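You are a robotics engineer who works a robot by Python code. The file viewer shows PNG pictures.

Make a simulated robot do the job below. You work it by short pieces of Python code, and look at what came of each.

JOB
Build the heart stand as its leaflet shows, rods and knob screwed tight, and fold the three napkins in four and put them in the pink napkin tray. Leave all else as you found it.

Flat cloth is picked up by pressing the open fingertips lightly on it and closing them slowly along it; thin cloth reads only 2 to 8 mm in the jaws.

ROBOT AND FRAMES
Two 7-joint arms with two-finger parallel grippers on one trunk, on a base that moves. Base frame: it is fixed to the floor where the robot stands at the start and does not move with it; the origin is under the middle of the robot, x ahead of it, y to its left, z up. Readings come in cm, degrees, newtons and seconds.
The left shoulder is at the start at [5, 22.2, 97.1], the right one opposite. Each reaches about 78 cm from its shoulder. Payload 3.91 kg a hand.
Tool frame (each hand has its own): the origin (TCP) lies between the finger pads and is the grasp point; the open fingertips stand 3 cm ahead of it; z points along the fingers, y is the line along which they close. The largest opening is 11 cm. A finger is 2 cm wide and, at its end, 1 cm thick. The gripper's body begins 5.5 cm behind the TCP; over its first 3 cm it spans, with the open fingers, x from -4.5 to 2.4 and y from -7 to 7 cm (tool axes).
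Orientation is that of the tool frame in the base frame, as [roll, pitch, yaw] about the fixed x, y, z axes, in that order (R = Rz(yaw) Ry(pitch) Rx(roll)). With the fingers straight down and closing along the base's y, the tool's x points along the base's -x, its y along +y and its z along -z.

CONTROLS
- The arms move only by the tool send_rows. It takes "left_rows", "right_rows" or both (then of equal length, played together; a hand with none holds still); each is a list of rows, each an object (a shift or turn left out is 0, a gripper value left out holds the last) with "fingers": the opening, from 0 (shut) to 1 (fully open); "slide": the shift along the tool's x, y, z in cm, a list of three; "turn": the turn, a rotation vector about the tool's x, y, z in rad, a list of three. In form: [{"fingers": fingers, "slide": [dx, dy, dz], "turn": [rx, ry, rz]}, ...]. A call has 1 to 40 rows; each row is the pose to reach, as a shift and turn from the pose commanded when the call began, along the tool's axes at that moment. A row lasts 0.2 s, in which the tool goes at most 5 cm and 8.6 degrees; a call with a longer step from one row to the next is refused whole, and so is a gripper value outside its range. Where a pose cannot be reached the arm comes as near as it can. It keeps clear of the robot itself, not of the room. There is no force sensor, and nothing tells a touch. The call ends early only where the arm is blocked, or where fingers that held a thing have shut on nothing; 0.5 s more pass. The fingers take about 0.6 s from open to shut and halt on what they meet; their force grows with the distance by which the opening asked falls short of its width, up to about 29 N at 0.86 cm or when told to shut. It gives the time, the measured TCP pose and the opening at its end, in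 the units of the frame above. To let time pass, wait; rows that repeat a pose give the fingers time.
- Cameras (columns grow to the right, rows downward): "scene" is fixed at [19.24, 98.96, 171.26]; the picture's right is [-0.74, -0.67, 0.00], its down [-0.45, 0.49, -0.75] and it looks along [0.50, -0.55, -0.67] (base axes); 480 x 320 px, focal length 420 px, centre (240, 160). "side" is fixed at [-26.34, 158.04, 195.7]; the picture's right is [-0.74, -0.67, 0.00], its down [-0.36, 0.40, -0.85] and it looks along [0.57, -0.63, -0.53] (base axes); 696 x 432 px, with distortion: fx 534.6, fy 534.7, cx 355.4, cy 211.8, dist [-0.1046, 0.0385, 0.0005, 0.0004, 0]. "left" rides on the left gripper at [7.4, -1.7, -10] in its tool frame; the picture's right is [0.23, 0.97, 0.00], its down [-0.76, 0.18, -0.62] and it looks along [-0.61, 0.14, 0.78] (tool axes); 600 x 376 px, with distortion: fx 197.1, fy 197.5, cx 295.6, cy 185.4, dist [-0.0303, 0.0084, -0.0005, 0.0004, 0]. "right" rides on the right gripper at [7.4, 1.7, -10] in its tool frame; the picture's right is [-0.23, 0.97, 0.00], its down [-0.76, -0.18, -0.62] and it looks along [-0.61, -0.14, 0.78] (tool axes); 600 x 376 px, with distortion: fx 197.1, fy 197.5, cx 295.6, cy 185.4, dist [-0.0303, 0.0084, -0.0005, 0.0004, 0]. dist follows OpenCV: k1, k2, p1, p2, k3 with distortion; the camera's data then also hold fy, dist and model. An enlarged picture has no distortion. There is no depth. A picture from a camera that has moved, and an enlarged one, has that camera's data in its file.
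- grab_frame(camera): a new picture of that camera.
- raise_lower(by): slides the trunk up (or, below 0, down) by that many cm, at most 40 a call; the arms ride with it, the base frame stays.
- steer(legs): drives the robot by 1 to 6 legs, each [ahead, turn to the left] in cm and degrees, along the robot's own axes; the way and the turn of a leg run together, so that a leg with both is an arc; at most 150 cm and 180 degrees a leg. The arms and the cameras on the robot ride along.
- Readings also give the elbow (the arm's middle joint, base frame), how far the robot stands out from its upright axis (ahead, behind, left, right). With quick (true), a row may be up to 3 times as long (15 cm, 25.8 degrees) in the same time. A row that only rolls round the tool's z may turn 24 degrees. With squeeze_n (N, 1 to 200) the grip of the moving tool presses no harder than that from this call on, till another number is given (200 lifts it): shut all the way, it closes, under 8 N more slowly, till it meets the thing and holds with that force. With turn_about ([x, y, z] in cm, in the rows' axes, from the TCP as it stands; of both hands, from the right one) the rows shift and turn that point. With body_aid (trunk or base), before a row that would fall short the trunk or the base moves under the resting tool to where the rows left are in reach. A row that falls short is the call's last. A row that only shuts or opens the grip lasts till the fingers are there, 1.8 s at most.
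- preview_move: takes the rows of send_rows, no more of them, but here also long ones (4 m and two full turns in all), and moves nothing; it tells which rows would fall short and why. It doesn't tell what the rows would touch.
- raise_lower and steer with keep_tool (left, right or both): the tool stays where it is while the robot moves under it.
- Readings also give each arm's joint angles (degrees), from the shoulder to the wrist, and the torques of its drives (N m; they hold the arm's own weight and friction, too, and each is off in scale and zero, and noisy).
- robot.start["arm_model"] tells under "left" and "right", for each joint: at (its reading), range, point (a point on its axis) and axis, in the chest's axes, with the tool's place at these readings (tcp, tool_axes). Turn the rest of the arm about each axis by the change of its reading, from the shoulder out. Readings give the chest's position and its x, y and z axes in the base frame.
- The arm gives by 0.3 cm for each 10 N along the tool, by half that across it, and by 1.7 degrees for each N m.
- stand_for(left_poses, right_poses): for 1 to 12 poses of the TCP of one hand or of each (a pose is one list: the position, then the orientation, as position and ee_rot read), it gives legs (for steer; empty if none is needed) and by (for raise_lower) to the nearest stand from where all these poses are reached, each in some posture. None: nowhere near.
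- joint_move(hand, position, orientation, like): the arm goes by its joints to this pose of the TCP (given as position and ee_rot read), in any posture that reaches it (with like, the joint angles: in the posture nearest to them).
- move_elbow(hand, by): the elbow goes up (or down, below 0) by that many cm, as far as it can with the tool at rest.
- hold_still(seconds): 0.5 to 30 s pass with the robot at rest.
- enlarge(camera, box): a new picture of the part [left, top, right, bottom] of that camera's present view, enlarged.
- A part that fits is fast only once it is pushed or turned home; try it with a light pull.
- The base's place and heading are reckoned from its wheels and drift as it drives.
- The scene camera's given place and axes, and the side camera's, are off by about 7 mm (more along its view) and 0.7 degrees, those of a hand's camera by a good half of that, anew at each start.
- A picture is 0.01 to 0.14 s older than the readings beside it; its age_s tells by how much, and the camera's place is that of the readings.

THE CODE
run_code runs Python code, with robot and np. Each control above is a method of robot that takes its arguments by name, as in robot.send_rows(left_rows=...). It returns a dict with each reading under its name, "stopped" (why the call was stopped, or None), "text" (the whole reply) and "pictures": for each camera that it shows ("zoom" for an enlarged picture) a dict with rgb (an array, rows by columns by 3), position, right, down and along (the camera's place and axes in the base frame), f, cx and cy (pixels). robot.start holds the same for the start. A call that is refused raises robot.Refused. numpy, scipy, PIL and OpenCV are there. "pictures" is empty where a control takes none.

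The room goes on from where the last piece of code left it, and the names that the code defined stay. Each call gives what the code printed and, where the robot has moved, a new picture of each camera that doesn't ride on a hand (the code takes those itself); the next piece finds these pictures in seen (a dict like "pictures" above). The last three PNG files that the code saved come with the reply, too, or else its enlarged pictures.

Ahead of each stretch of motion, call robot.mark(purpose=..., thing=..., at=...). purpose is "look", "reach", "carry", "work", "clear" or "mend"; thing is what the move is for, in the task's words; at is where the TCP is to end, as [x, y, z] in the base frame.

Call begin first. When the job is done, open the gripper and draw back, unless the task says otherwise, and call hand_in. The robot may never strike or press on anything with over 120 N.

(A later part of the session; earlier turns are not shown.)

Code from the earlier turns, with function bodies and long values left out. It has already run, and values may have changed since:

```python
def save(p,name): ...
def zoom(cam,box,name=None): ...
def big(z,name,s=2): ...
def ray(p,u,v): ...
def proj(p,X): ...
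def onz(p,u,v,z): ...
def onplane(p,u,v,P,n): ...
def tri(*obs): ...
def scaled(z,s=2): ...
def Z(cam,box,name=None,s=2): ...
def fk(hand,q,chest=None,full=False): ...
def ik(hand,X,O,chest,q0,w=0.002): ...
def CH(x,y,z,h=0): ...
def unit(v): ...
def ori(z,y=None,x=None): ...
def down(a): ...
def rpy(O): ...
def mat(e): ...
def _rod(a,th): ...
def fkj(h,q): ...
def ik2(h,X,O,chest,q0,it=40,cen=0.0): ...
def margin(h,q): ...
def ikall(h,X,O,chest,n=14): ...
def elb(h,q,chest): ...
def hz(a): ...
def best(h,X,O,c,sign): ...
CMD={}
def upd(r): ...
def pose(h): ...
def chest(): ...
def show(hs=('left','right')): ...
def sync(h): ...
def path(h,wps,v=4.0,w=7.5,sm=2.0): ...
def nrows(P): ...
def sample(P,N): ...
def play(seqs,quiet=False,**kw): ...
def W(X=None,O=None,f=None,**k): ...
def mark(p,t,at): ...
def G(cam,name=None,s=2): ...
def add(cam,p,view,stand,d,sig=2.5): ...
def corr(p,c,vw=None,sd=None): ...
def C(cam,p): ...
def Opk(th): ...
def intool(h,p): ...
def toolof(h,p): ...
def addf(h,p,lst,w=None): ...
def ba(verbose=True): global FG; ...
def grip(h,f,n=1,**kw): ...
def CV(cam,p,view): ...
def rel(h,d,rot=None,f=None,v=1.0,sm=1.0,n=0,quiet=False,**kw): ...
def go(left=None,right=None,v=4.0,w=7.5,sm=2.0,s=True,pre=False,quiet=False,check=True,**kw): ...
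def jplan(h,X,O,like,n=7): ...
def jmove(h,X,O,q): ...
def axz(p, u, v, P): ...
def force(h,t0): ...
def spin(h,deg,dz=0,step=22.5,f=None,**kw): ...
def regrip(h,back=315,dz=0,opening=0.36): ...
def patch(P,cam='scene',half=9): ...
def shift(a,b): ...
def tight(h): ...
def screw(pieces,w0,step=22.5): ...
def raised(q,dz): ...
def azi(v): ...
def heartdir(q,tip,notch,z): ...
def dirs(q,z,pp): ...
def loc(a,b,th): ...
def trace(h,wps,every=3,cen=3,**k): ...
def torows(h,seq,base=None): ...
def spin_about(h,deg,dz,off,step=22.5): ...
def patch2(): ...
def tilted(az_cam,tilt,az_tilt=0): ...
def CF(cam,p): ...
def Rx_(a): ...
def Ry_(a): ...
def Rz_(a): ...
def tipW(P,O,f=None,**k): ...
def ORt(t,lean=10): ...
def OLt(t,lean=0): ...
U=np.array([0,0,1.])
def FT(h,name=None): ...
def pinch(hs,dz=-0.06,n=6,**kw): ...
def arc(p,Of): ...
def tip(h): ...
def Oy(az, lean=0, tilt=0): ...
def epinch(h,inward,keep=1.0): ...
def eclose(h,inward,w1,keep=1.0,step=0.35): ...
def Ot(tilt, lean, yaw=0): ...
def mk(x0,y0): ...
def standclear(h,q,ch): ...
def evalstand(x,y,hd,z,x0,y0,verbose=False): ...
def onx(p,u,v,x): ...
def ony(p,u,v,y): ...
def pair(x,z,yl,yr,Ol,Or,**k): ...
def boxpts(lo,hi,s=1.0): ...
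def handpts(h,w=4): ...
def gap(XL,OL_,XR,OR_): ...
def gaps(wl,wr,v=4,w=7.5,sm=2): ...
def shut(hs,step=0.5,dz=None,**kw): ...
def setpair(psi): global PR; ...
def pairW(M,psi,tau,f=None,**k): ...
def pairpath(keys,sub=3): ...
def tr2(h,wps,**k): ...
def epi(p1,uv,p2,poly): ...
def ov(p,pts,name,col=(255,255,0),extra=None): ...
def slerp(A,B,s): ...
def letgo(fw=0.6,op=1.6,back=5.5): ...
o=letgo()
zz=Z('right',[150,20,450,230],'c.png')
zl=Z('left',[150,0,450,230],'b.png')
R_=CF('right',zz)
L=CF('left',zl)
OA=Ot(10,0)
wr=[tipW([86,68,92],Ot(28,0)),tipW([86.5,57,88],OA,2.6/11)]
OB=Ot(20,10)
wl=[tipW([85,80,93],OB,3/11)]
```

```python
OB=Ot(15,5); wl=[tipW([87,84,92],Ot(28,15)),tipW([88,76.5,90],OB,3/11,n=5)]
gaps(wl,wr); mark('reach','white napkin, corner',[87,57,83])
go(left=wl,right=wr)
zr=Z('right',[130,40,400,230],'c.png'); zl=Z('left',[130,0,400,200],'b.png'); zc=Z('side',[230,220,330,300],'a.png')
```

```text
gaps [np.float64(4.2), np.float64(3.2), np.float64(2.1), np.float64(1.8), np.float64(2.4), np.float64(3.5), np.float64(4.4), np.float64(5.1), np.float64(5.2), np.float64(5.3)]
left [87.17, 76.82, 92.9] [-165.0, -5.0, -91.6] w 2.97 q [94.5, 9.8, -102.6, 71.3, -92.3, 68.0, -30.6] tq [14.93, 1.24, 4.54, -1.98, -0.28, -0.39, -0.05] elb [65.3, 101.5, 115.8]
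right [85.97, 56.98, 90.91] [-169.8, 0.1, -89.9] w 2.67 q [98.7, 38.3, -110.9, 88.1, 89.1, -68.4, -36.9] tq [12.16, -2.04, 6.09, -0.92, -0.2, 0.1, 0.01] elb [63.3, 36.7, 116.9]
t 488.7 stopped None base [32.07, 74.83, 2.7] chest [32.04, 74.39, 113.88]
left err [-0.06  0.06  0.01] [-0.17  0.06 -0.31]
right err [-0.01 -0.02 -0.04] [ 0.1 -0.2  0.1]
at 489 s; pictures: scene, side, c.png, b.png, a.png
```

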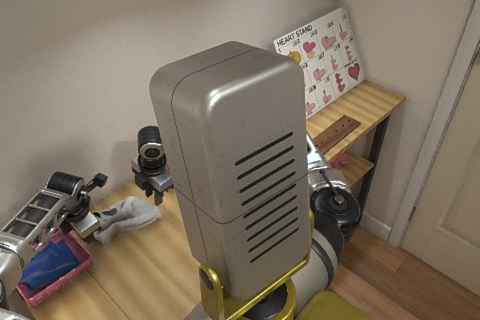

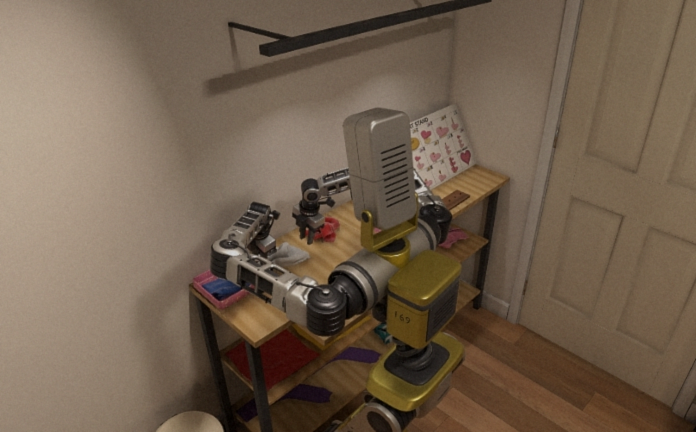

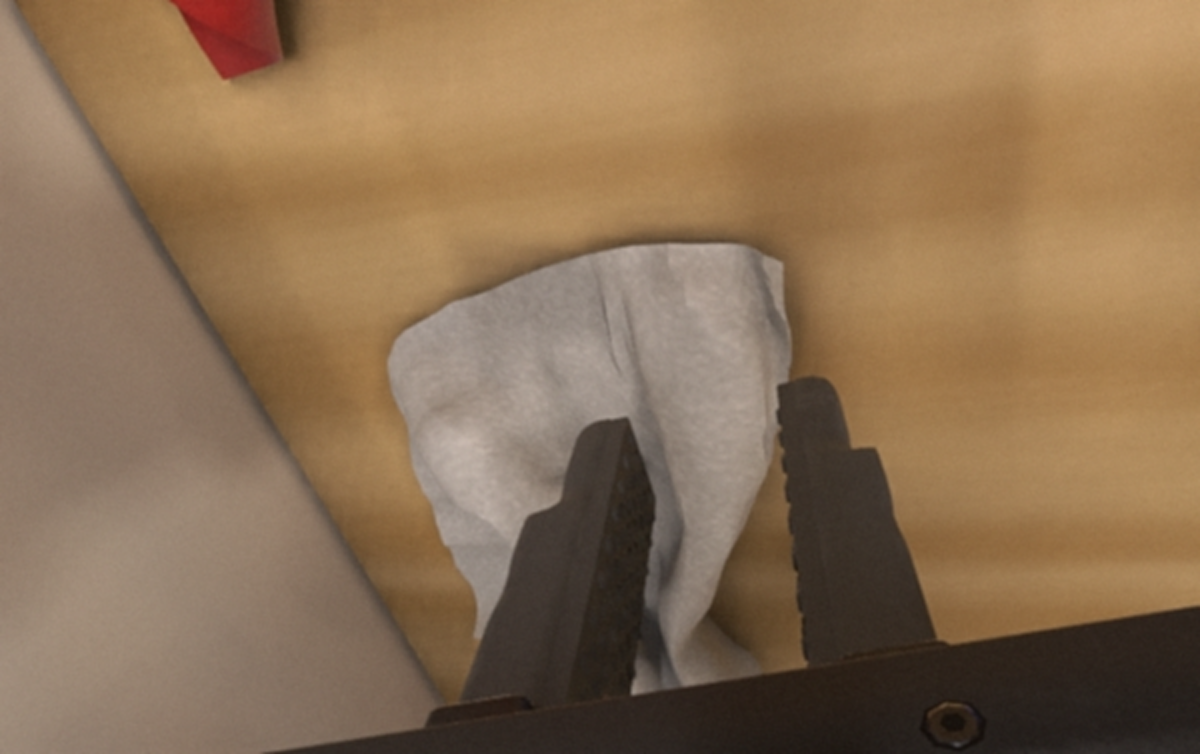

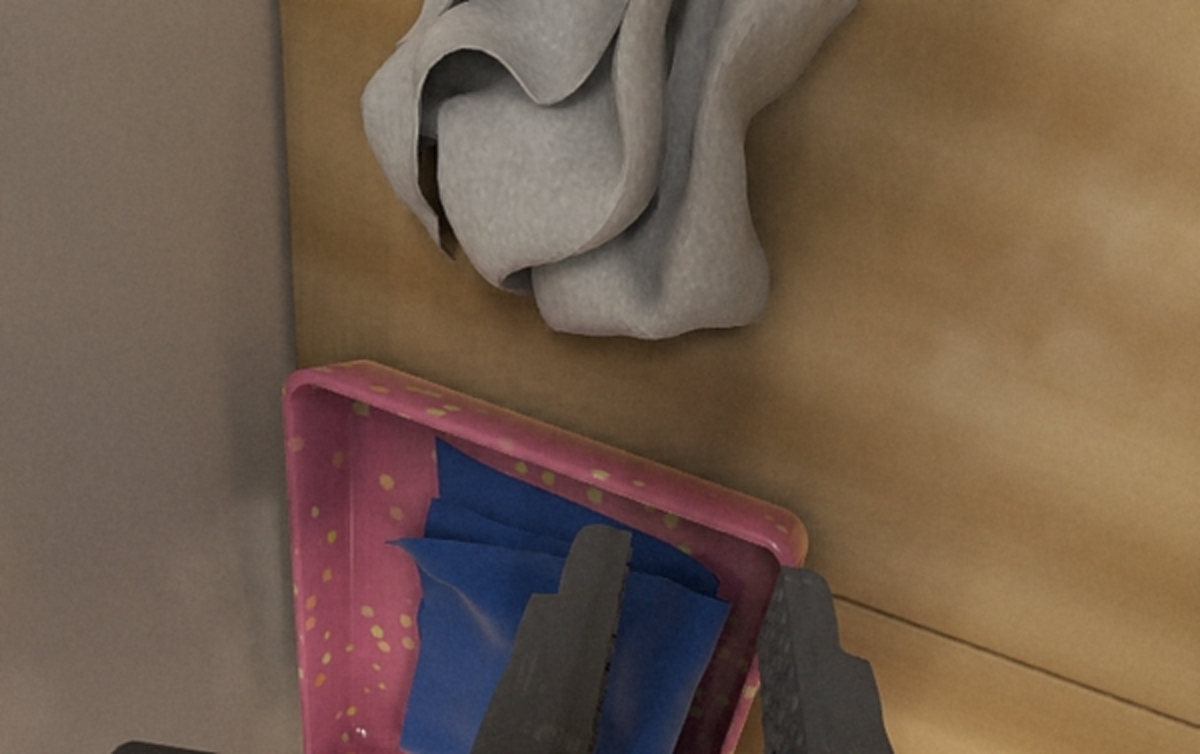

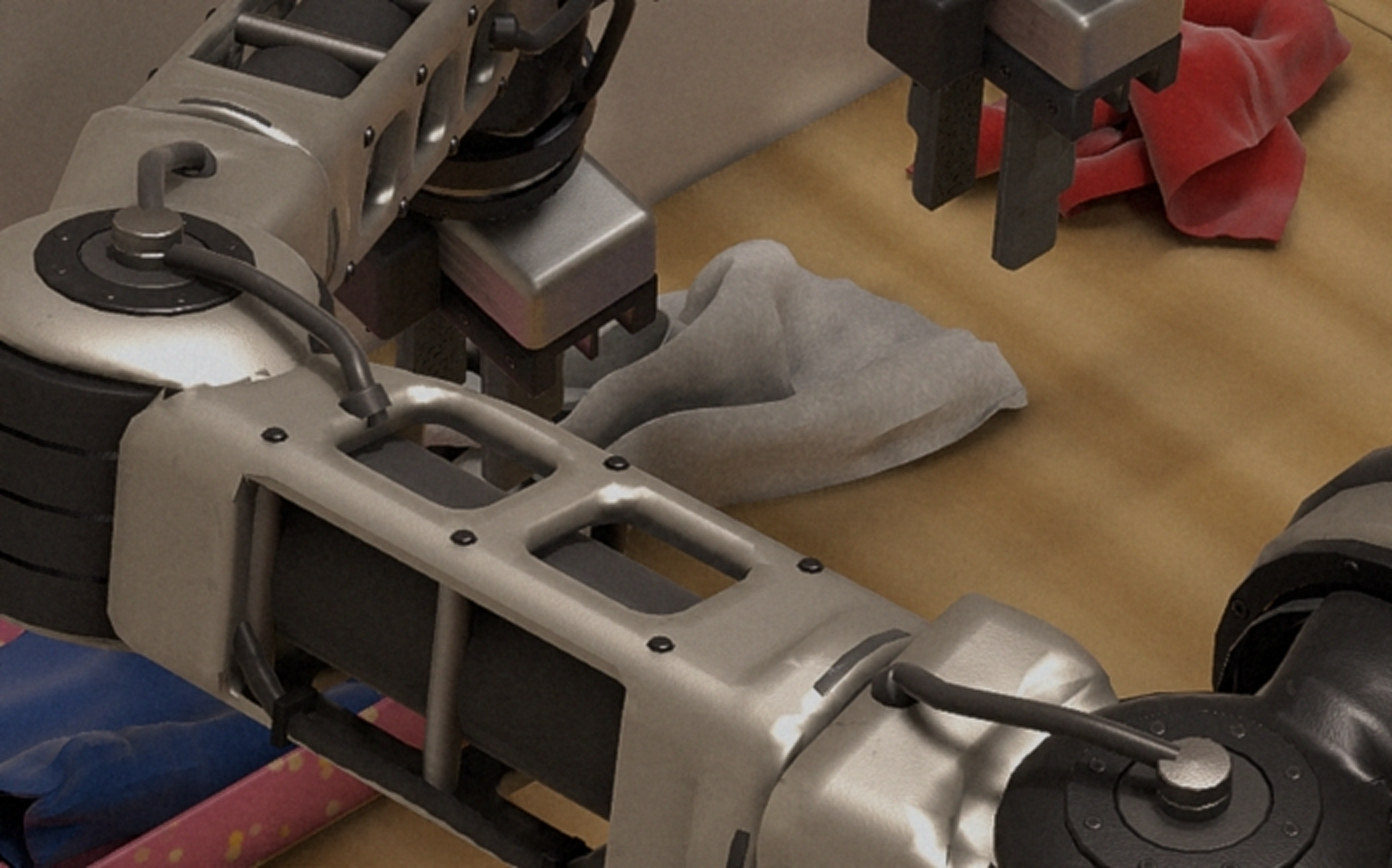

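```python
z1=Z('right',[250,85,340,145],'a.png'); z2=Z('side',[285,238,315,268],'b.png'); z3=Z('scene',[120,185,180,240],'c.png')
R_=CF('right',zr); SD=CF('side',zc)
print(tri((R_,782,262),(SD,1027,402)))
for uv in [(782,262),(748,243),(660,243),(590,255),(455,300),(395,340),(791,340),(778,440),(712,600)]: print(uv,onz(R_,*uv,80.3).round(1),onz(R_,*uv,81).round(1))
```

```text
(array([85.86, 56.01, 80.77]), array([0.04, 0.04]))
(782, 262) [85.9 56.1 80.3] [85.8 55.9 81. ]
(748, 243) [86.7 55.5 80.3] [86.6 55.3 81. ]
(660, 243) [89.  55.1 80.3] [88.8 54.9 81. ]
(590, 255) [91.  55.1 80.3] [90.7 54.9 81. ]
(455, 300) [95.6 55.6 80.3] [95.1 55.4 81. ]
(395, 340) [98.1 56.4 80.3] [97.6 56.2 81. ]
(791, 340) [86.  58.3 80.3] [85.9 58.  81. ]
(778, 440) [87.  61.3 80.3] [86.8 60.9 81. ]
(712, 600) [90.6 67.7 80.3] [90.3 67.1 81. ]
at 489 s; pictures: a.png, b.png, c.png
```

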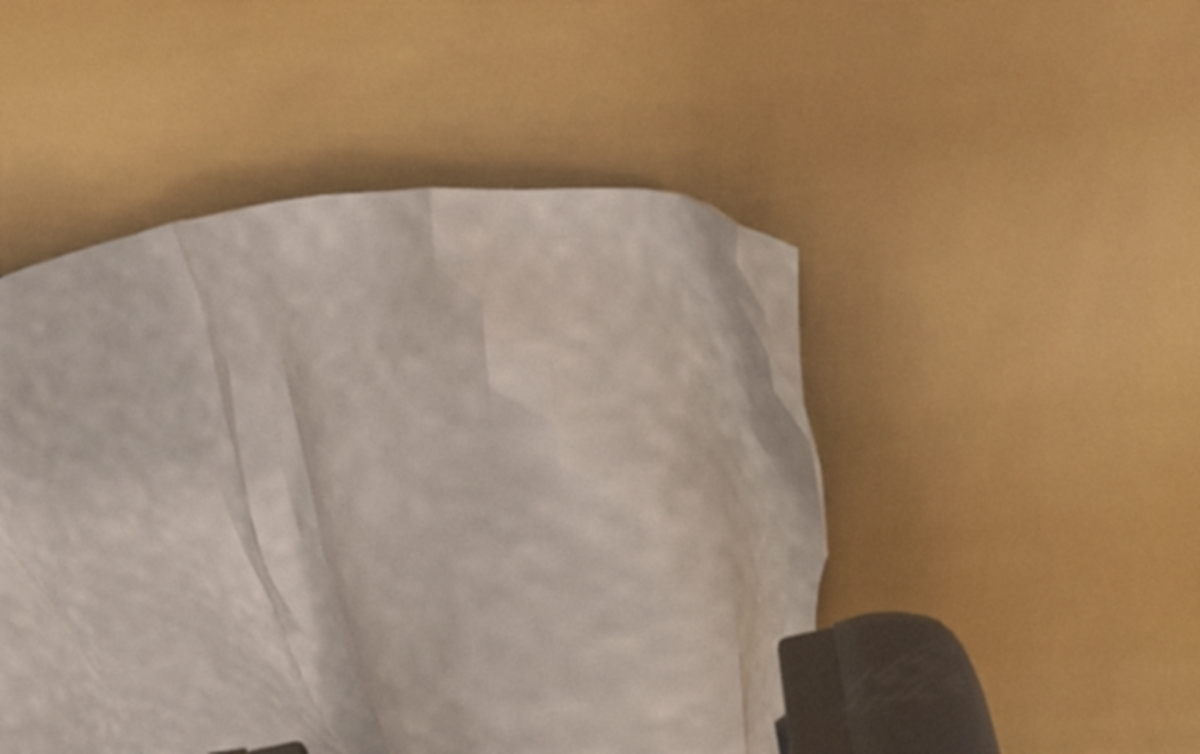

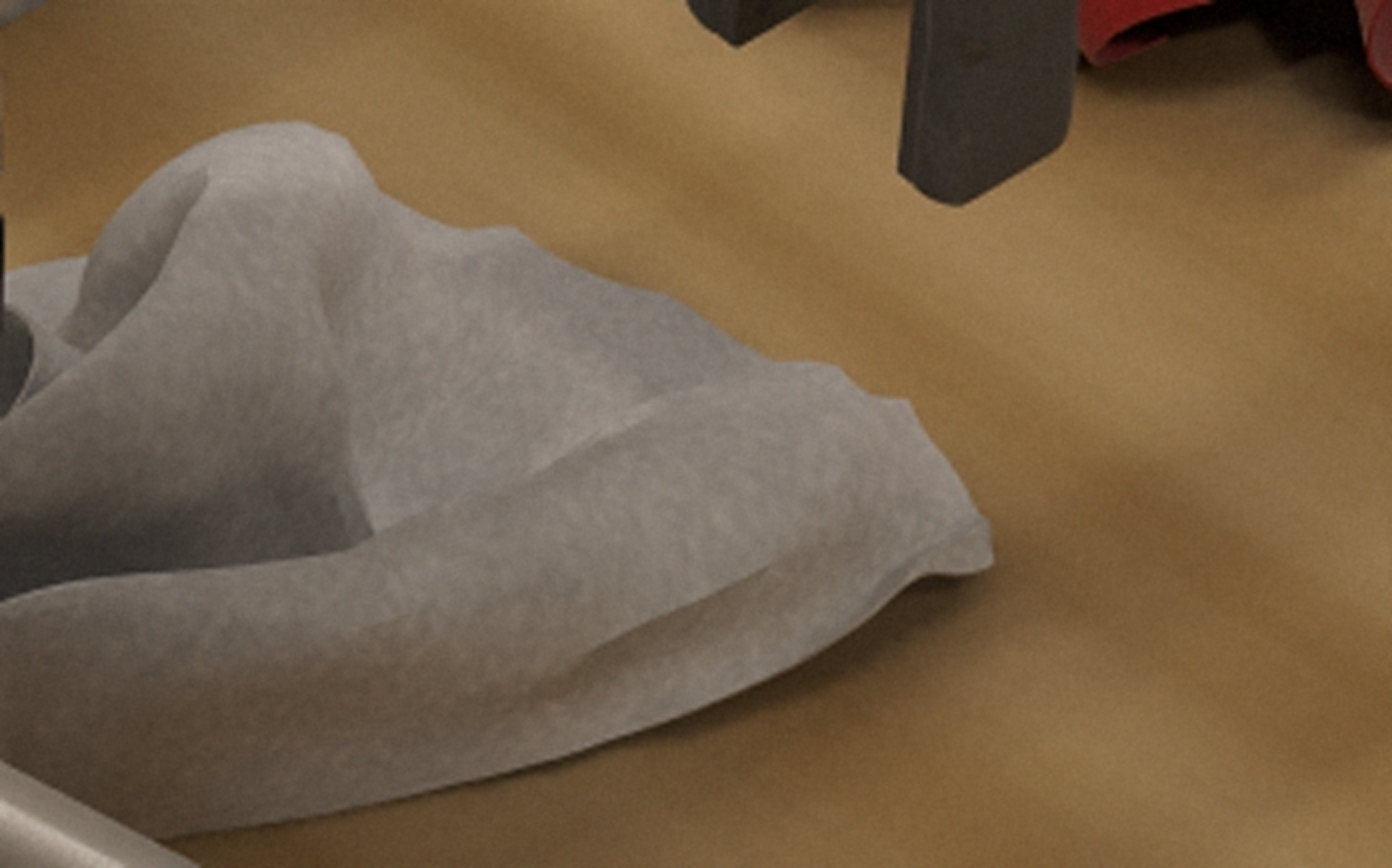

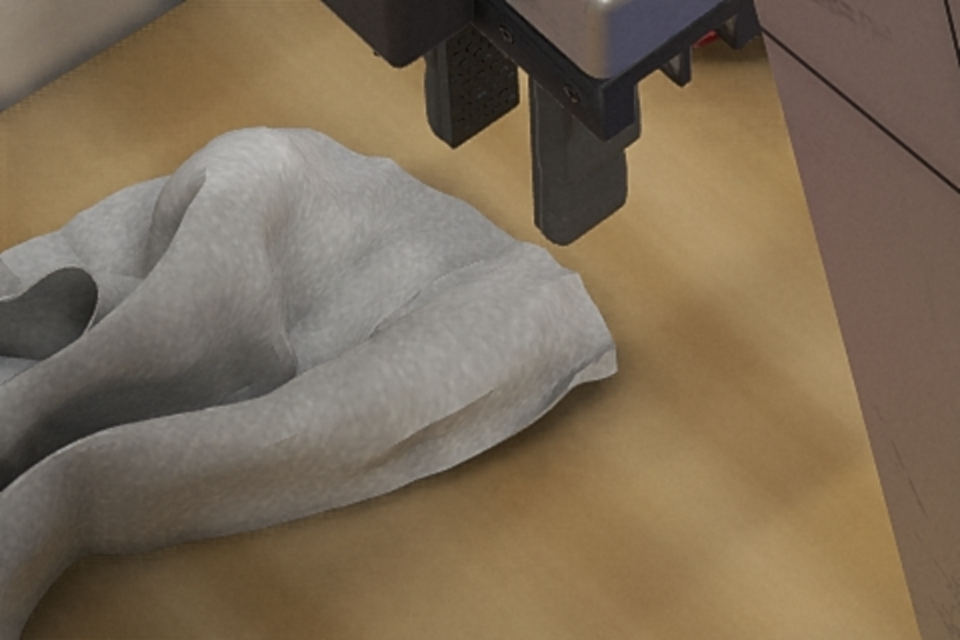

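```python
OA=Rz_(-6)@down(180); A=np.array([87.05,57.05,80.0])
wr=[tipW([86.8,57.0,84],Rz_(10)@down(180),2.3/11,w=14),tipW(A+[0,0,1.8],OA,2.3/11,n=2),tipW(A,OA,v=0.9)]
go(right=wr,pre=True,sm=0.5); tr2('right',wr); gaps([W(*pose('left'))],wr)
OHs=Rz_(60)@Ot(-5,0); w2=[tipW([85,57,92],OA),tipW([77,58,106],Rz_(-40)@Ot(0,0)),tipW([70,59,115],OHs)]
trace('right',wr+w2,every=4)
```

```text
11 rows: every row is in reach
right stand clearance 9.4 end q [  85.   30. -106.   69.   93.  -71.   48.] 0.0
gaps [np.float64(5.3), np.float64(5.1), np.float64(4.8), np.float64(4.6), np.float64(4.4), np.float64(4.8), np.float64(4.8), np.float64(5.0), np.float64(4.9), np.float64(4.9), np.float64(4.9), np.float64(4.9)]
1 [86.01 56.98 90.72] [  98.   38. -110.   87.   89.  -69.  -33.] 0.0 [ 63.  37. 117.]
5 [86.54 56.99 88.22] [  93.   33. -108.   78.   93.  -73.   12.] 0.0 [ 65.  39. 115.]
9 [87.02 57.04 84.79] [  88.   31. -107.   71.   94.  -72.   46.] 0.0 [ 65.  40. 112.]
13 [85.69 57.02 90.95] [  94.   35. -104.   78.   96.  -79.   51.] 0.0 [ 64.  38. 115.]
17 [ 81.84  57.39 100.52] [ 104.   40. -100.   90.  101.  -89.   36.] 0.0 [ 62.  36. 119.]
21 [ 77.63  57.92 107.88] [113.  42. -97.  97. 108. -97.  11.] 0.0 [ 61.  35. 123.]
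25 [ 75.24  58.31 111.31] [ 118.   42.  -96.   98.  113. -101.  -16.] 0.0 [ 60.  35. 125.]
29 [ 73.19  58.68 113.98] [ 123.   41.  -96.   99.  118. -104.  -43.] 0.0 [ 59.  35. 127.]
33 [ 71.15  59.04 116.66] [ 128.   40.  -97.   99.  122. -107.  -71.] 0.0 [ 58.  36. 128.]
36 [ 70.13  59.23 117.99] [ 131.   39.  -99.   99.  125. -107.  -85.] 0.0 [ 57.  36. 130.]
at 489 s; pictures: scene, side
```

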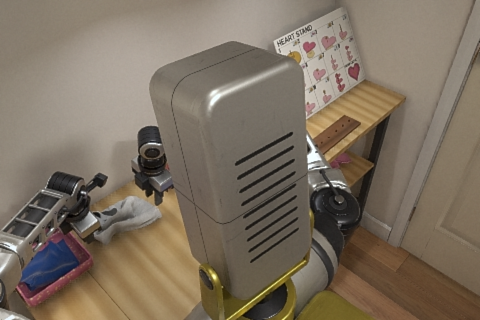

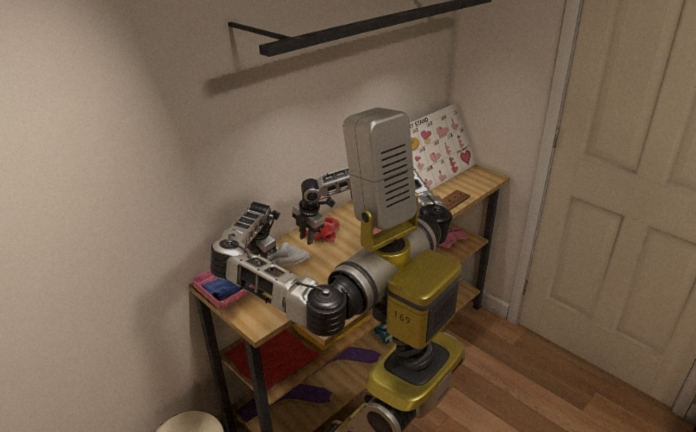

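```python
print([(i+1,j['range']) for i,j in enumerate(robot.start['arm_model']['right']['joints'])] if 'joints' in robot.start['arm_model']['right'] else robot.start['arm_model']['right'].keys())
mark('reach','white napkin, corner',wr[-1]['X'])
go(right=wr,sm=0.5); print(tip('right')); a=FT('right','a.png'); b=Z('scene',[130,190,180,235],'b.png')
```

```text
dict_keys(['at', 'range', 'point', 'axis', 'slides', 'tcp', 'tool_axes'])
Traceback (most recent call last):
  File "code219", line 3, in <module>
    go(right=wr,sm=0.5); print(tip('right')); a=FT('right','a.png'); b=Z('scene',[130,190,180,235],'b.png')
    ~~^^^^^^^^^^^^^^^^^
  File "code32", line 16, in go
    r=play(seqs,quiet,**kw)
  File "code13", line 40, in play
    r=upd(robot.send_rows(**{h+'_rows':torows(h,s[a:b]) for h,s in seqs.items()},**kw))
          ~~~~~~~~~~~~~~~^^^^^^^^^^^^^^^^^^^^^^^^^^^^^^^^^^^^^^^^^^^^^^^^^^^^^^^^^^^^^
Refused: row 1 steps farther than a row can; nothing moved
at 489 s; pictures: scene, side
```

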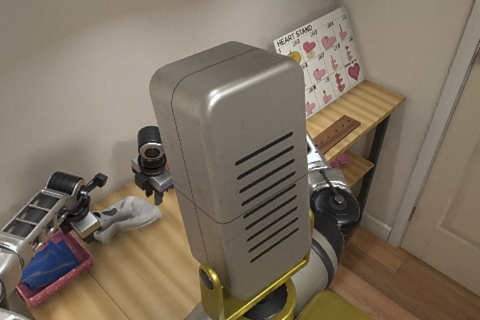

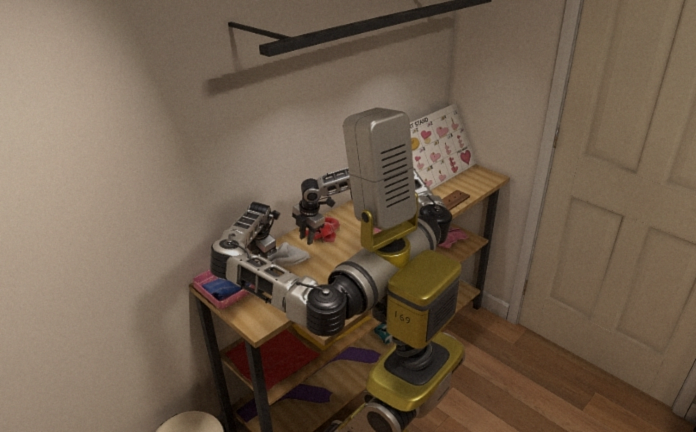

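```python
print(robot.start['arm_model']['right']['range'])
wr=[tipW(A+[0,0,2.6],OA,2.3/11,w=7.8),tipW(A,OA,v=0.9)]
go(right=wr,sm=0.5); print(tip('right')); a=FT('right','a.png'); b=Z('scene',[130,190,180,235],'b.png')
```

```text
[[-66.0, 170.0], [-23.0, 147.0], [-147.0, 147.0], [2.0, 144.0], [-164.0, 164.0], [-115.0, 115.0], [-172.0, 172.0]]
right [87.12, 57.07, 83.11] [-179.9, 0.0, 173.9] w 1.98 q [88.8, 29.0, -112.7, 68.6, 97.8, -68.1, 47.2] tq [12.48, -1.42, 5.32, -0.47, -0.05, 0.06, -0.02] elb [65.7, 41.0, 112.6]
t 492.6 stopped None base [32.07, 74.83, 2.7] chest [32.02, 74.39, 113.99]
right err [0.07 0.02 0.11] [-0.1   0.01 -0.1 ]
[87.12 57.06 80.11]
at 493 s; pictures: scene, side, a.png, b.png
```

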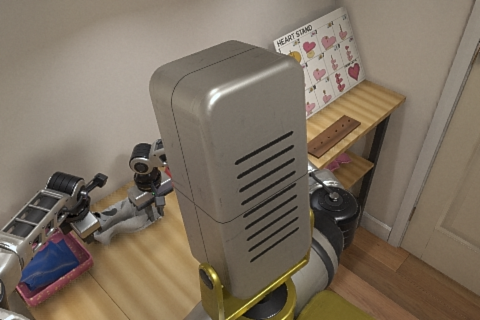

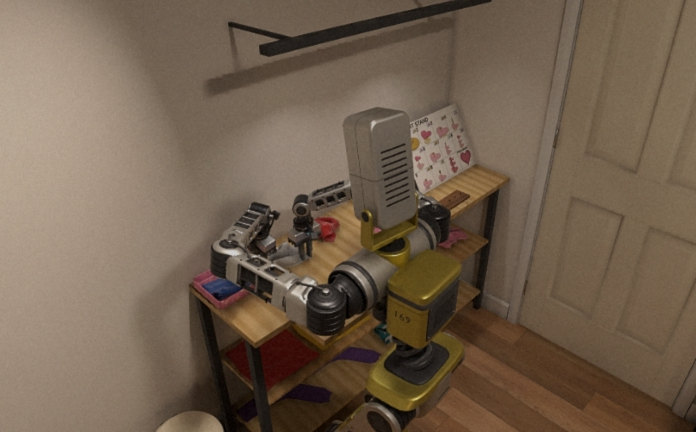

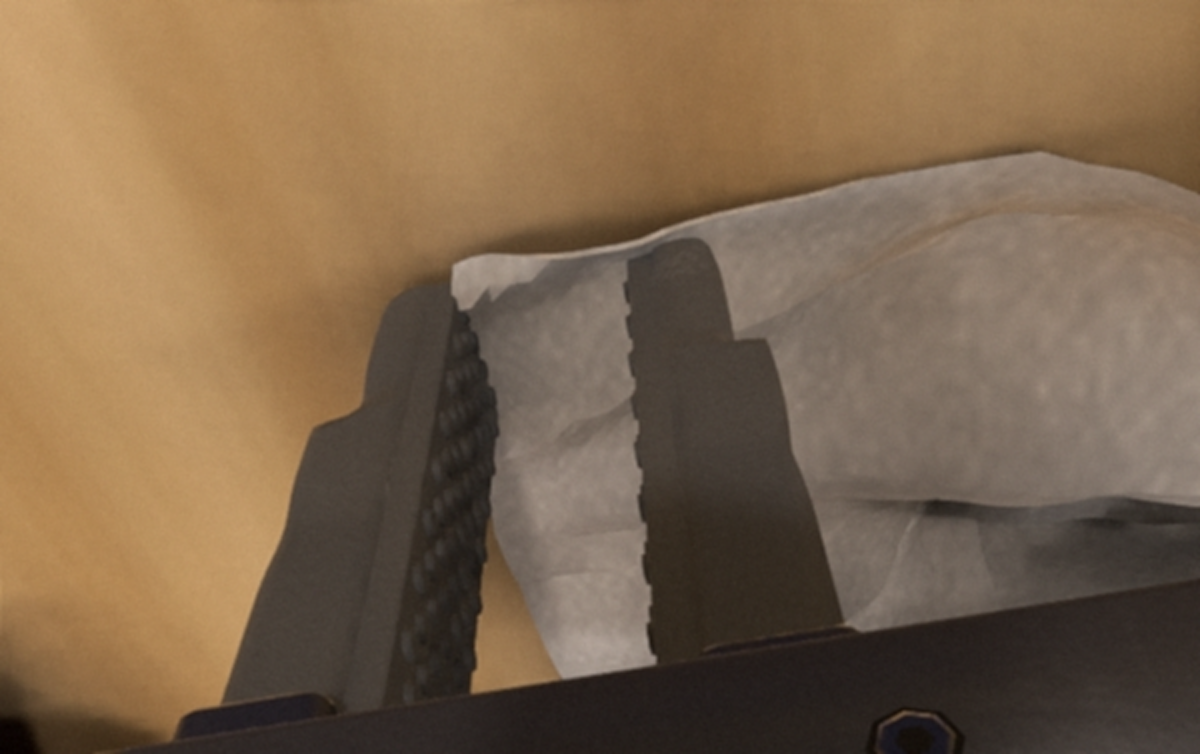

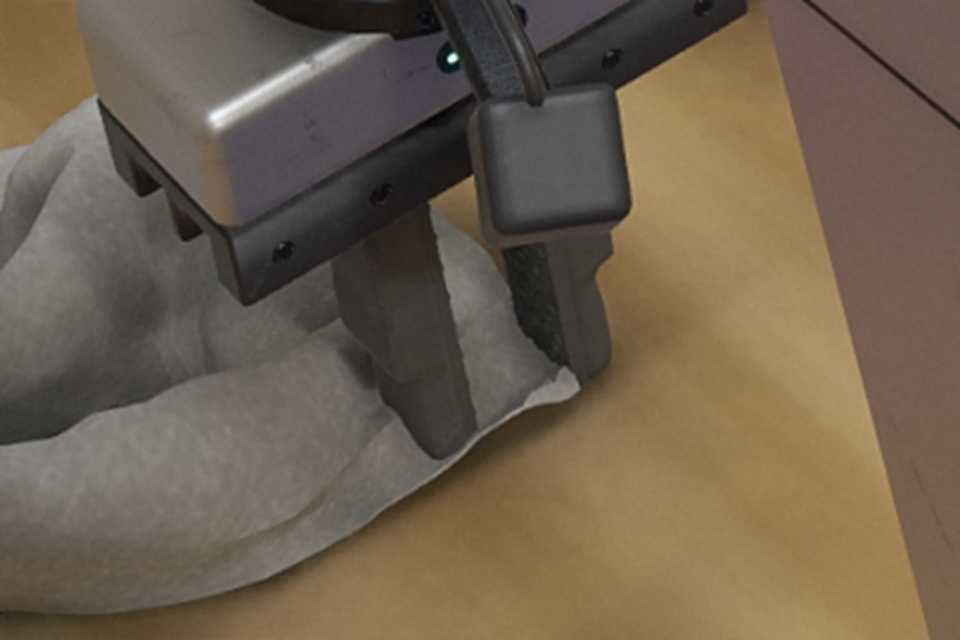

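```python
shut(['right'],step=0.35); a=FT('right','a.png'); b=Z('scene',[130,190,180,235],'b.png')
```

```text
{'right': 0.0} 494.6 None
at 495 s; pictures: scene, side, a.png, b.png
```

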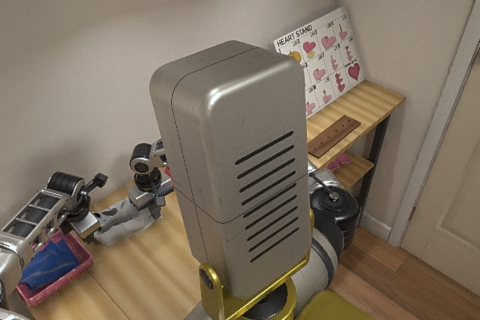

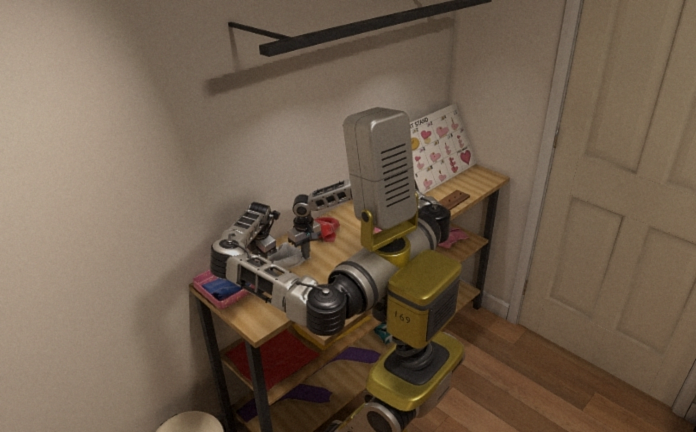

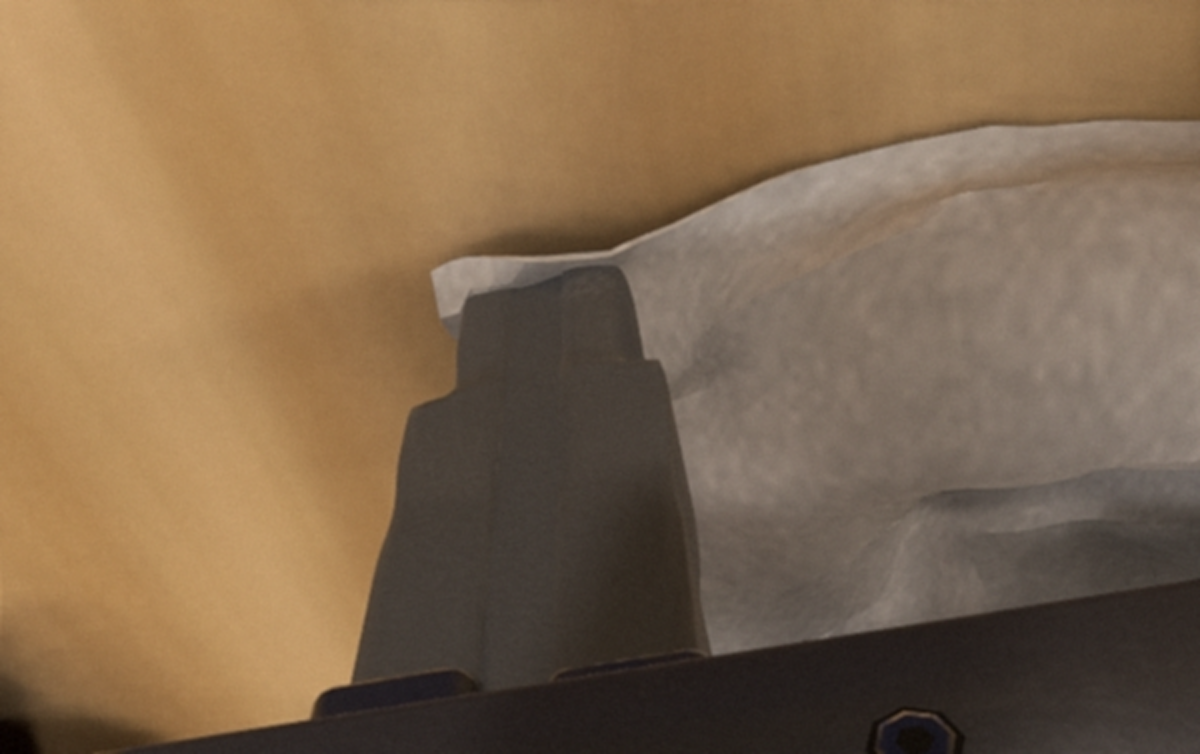

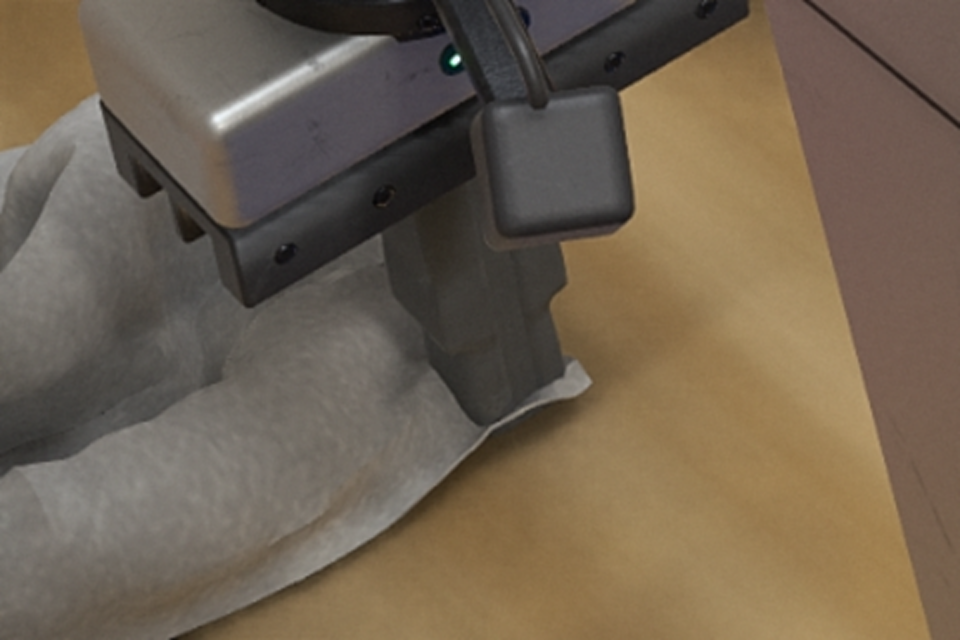

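```python
mark('mend','white napkin, corner',[87.1,58.05,83])
A=np.array([87.15,58.05,79.9])
wr=[tipW([87.1,57.1,81.3],OA,0,n=2),tipW(A+[0,0,1.6],OA,2.7/11,n=3),tipW(A+[0,0,1.4],OA,2.7/11,n=1),tipW(A,OA,2.7/11,n=3)]
go(right=wr,sm=0.2,s=False); print(tip('right')); a=FT('right','a.png'); b=Z('scene',[130,190,180,235],'b.png')
```

```text
right [87.19, 58.08, 83.11] [180.0, 0.1, 174.0] w 2.73 q [88.2, 27.8, -111.8, 68.0, 97.2, -68.5, 48.1] tq [11.19, -1.51, 4.22, -0.76, -0.05, 0.16, -0.08] elb [65.9, 41.6, 112.4]
t 497.0 stopped None base [32.07, 74.83, 2.7] chest [32.0, 74.4, 114.0]
right err [0.04 0.03 0.21] [-0.01 -0.1  -0.  ]
[87.2  58.08 80.11]
at 497 s; pictures: scene, side, a.png, b.png
```

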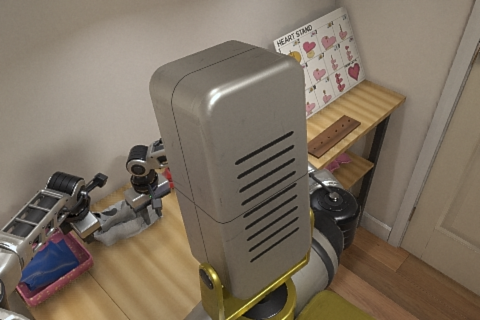

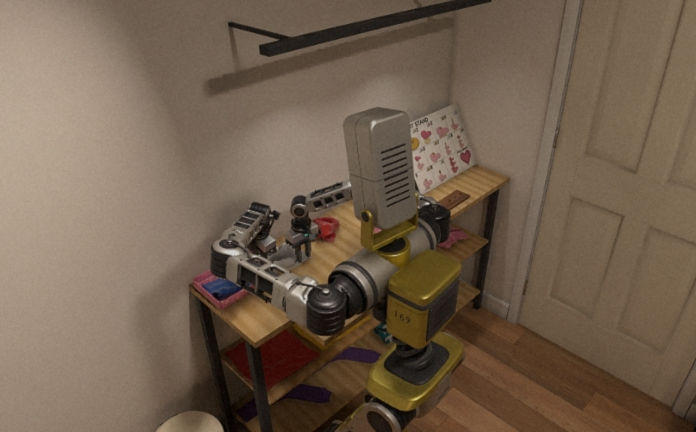

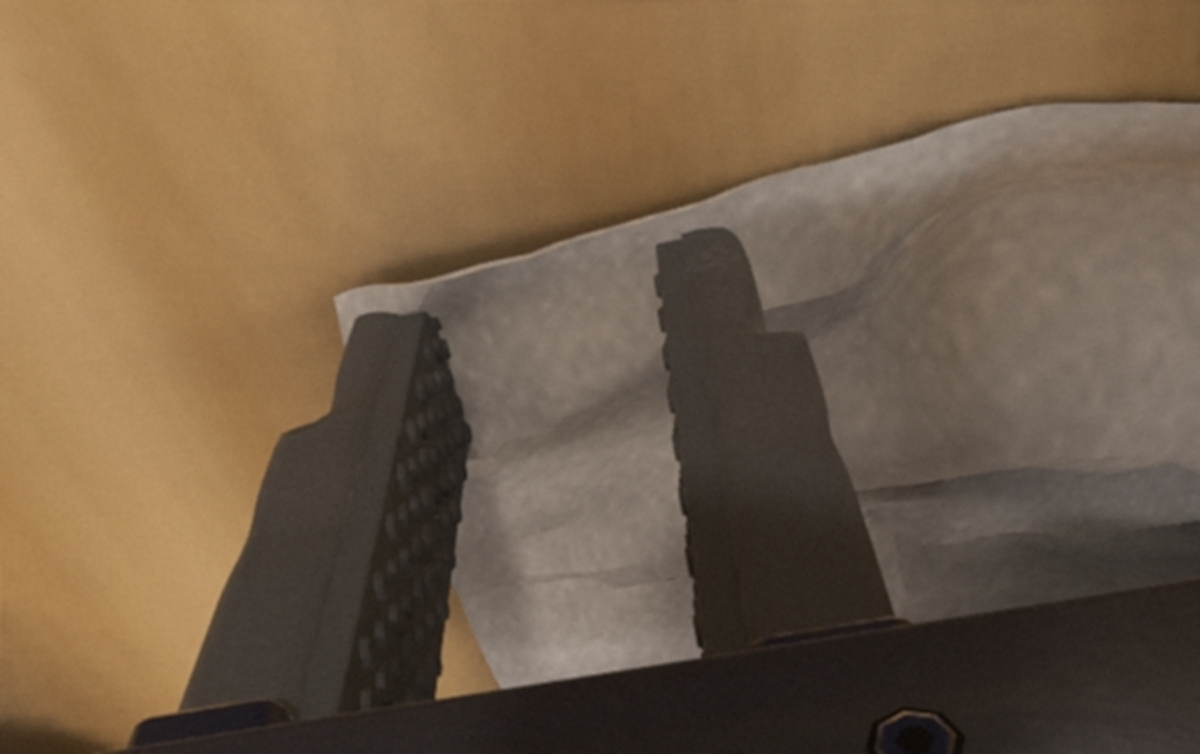

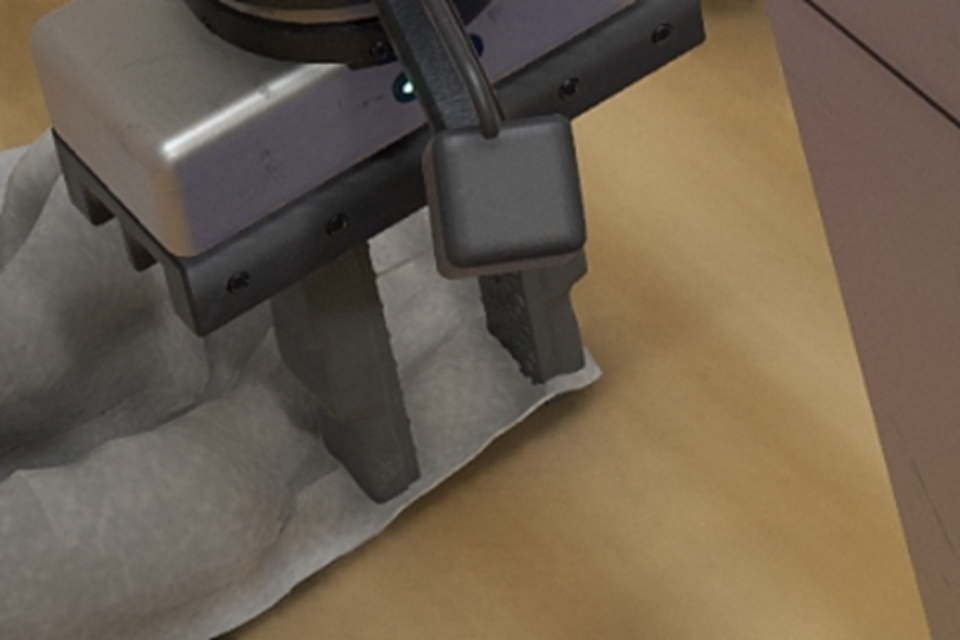

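```python
shut(['right'],step=0.35); a=FT('right','a.png'); b=Z('scene',[130,190,180,235],'b.png')
```

```text
{'right': 0.18} 500.2 None
at 500 s; pictures: scene, side, a.png, b.png
```

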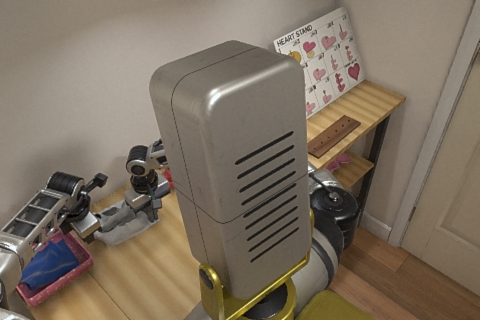

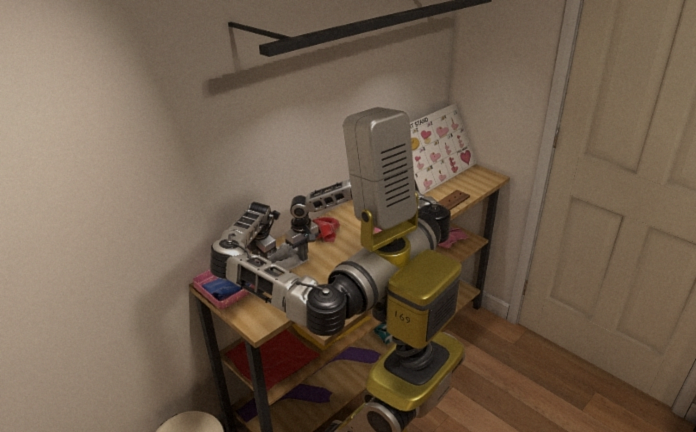

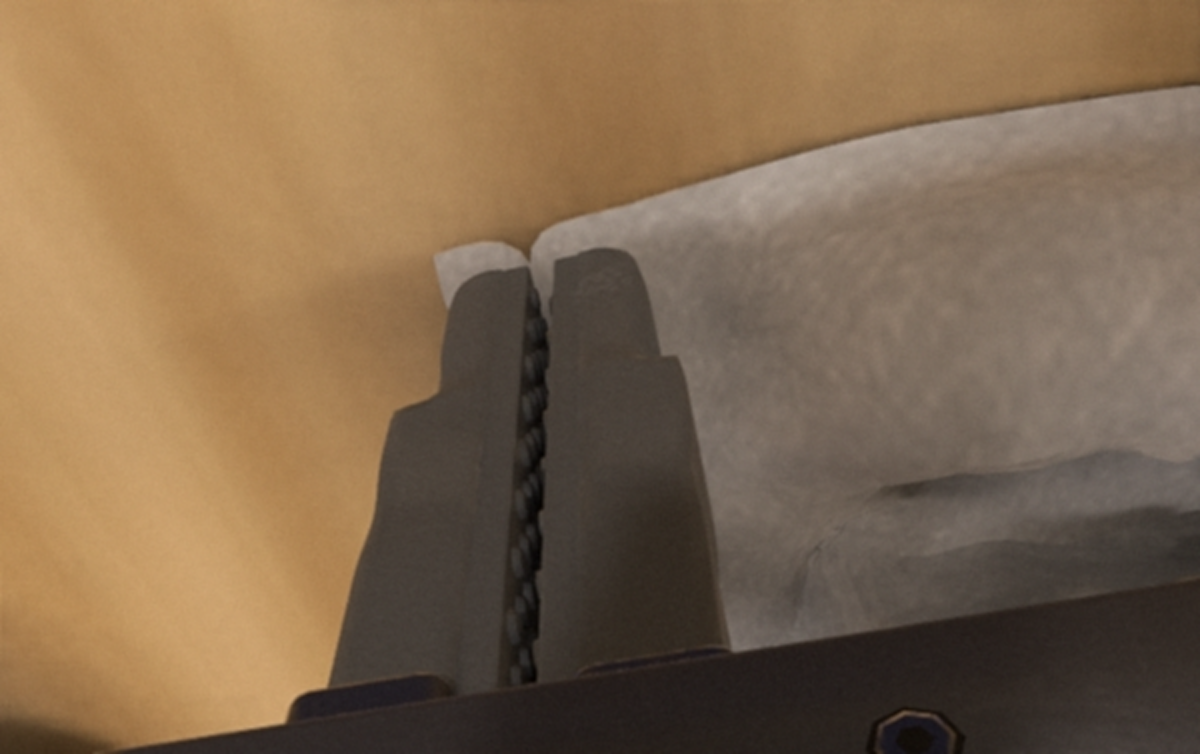

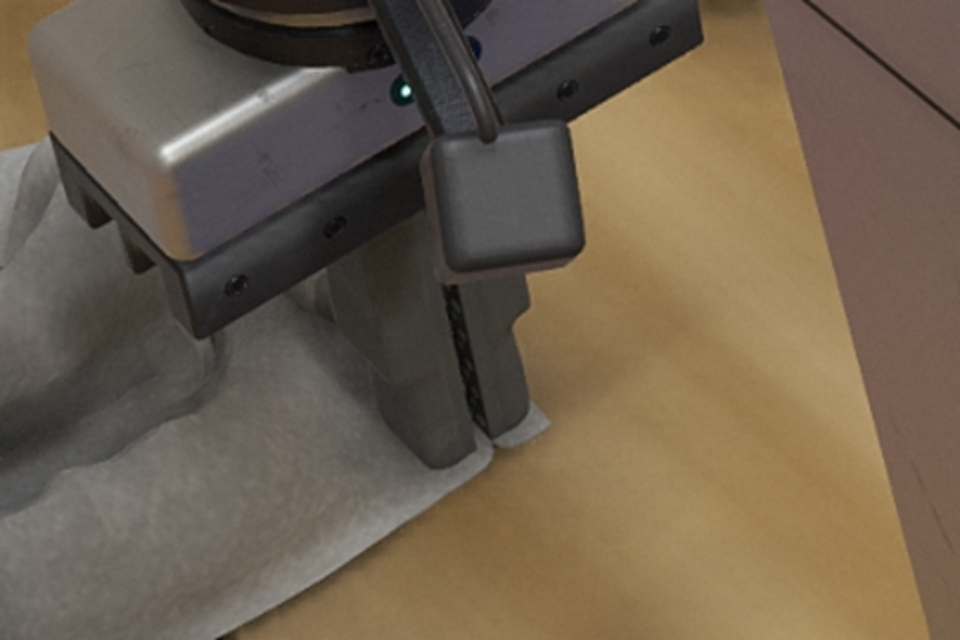

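```python
wr=[tipW([86.5,58.2,88],OA,v=2.5),tipW([80,59,104],Rz_(-50)@Ot(0,0)),tipW([70,59.5,115],Ot(-4,0))]
OLw=Ot(0,50); wl=[tipW([82,80,96],Ot(10,20)),tipW([69,78,99],OLw,3.3/11,n=14)]
go(left=wl,right=wr,pre=True); gaps(wl,wr); tr2('right',wr); trace('left',wl,every=4)
```

```text
19 rows: every row is in reach
gaps [np.float64(4.6), np.float64(6.7), np.float64(9.7), np.float64(11.5), np.float64(12.0), np.float64(12.3), np.float64(11.8), np.float64(11.4), np.float64(11.4), np.float64(11.7), np.float64(12.2), np.float64(12.9), np.float64(13.9), np.float64(15.0), np.float64(15.9), np.float64(16.8), np.float64(17.9), np.float64(18.8), np.float64(19.0)]
right stand clearance 10.6 end q [ 128.   41.  -95.   99.  126. -106.  -25.] 0.0
1 [86.51 77.31 93.6 ] [  95.   12. -102.   74.  -92.   68.  -30.] 0.0 [ 65. 103. 116.]
5 [80.15 80.95 99.01] [ 95.  32. -93.  95. -81.  65. -33.] 0.0 [ 61. 112. 116.]
9 [76.71 80.75 99.6 ] [ 92.  39. -90. 103. -77.  61. -32.] 0.0 [ 59. 115. 115.]
13 [ 73.27  80.55 100.19] [ 88.  45. -87. 111. -73.  56. -32.] 0.0 [ 57. 117. 114.]
17 [ 69.83  80.35 100.78] [ 84.  50. -84. 117. -69.  51. -34.] 0.0 [ 55. 119. 112.]
19 [ 69.    80.3  100.93] [ 83.  52. -83. 119. -67.  49. -35.] 0.0 [ 55. 120. 112.]
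at 500 s; pictures: scene, side
```

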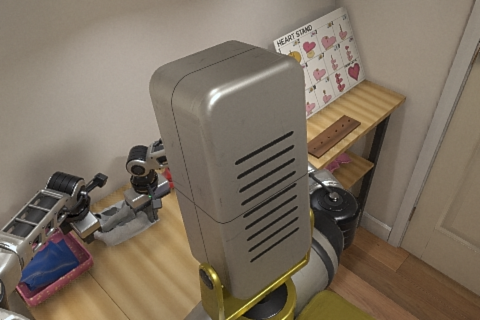

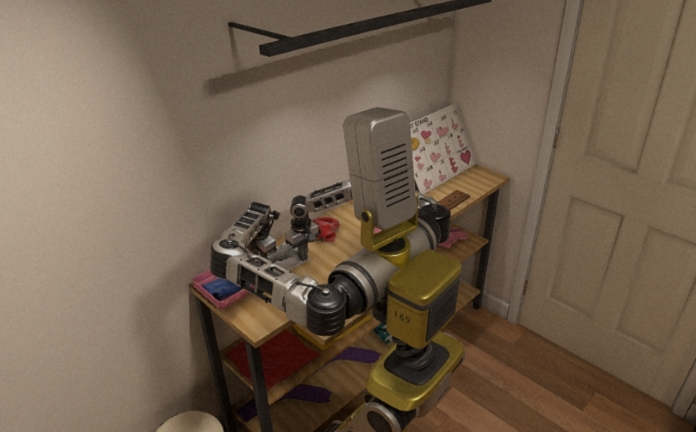

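```python
wr[-1]=tipW([71,62,115],Ot(-4,0)); wl[-1]=tipW([70,79,99],OLw,3.3/11,n=14)
mark('work','white napkin, lift by a corner',wr[-1]['X'])
go(left=wl,right=wr)
zl=Z('left',[150,0,450,230],'b.png'); zr=Z('right',[150,20,450,230],'c.png'); zc=Z('scene',[100,140,220,290],'a.png')
```

```text
left [70.01, 81.3, 100.83] [-179.8, -50.2, -90.0] w 3.27 q [83.5, 52.4, -84.0, 116.9, -64.5, 49.7, -38.8] tq [11.16, 1.22, 5.13, -0.77, 0.5, -0.67, -0.13] elb [54.4, 120.2, 111.8]
right [71.44, 61.97, 117.98] [175.7, 0.1, -89.9] w 0.15 q [125.6, 35.8, -93.2, 94.4, 124.8, -106.6, -24.2] tq [9.38, -1.81, 5.09, -2.37, 0.2, -0.02, -0.07] elb [59.6, 37.7, 128.5]
t 504.5 stopped None base [32.07, 74.83, 2.7] chest [32.04, 74.4, 113.89]
left err [ 0.01  0.   -0.1 ] [-0.2  -0.13  0.15]
right err [ 0.23 -0.03 -0.01] [0.1 0.3 0.1]
at 507 s; pictures: scene, side, b.png, c.png, a.png
```

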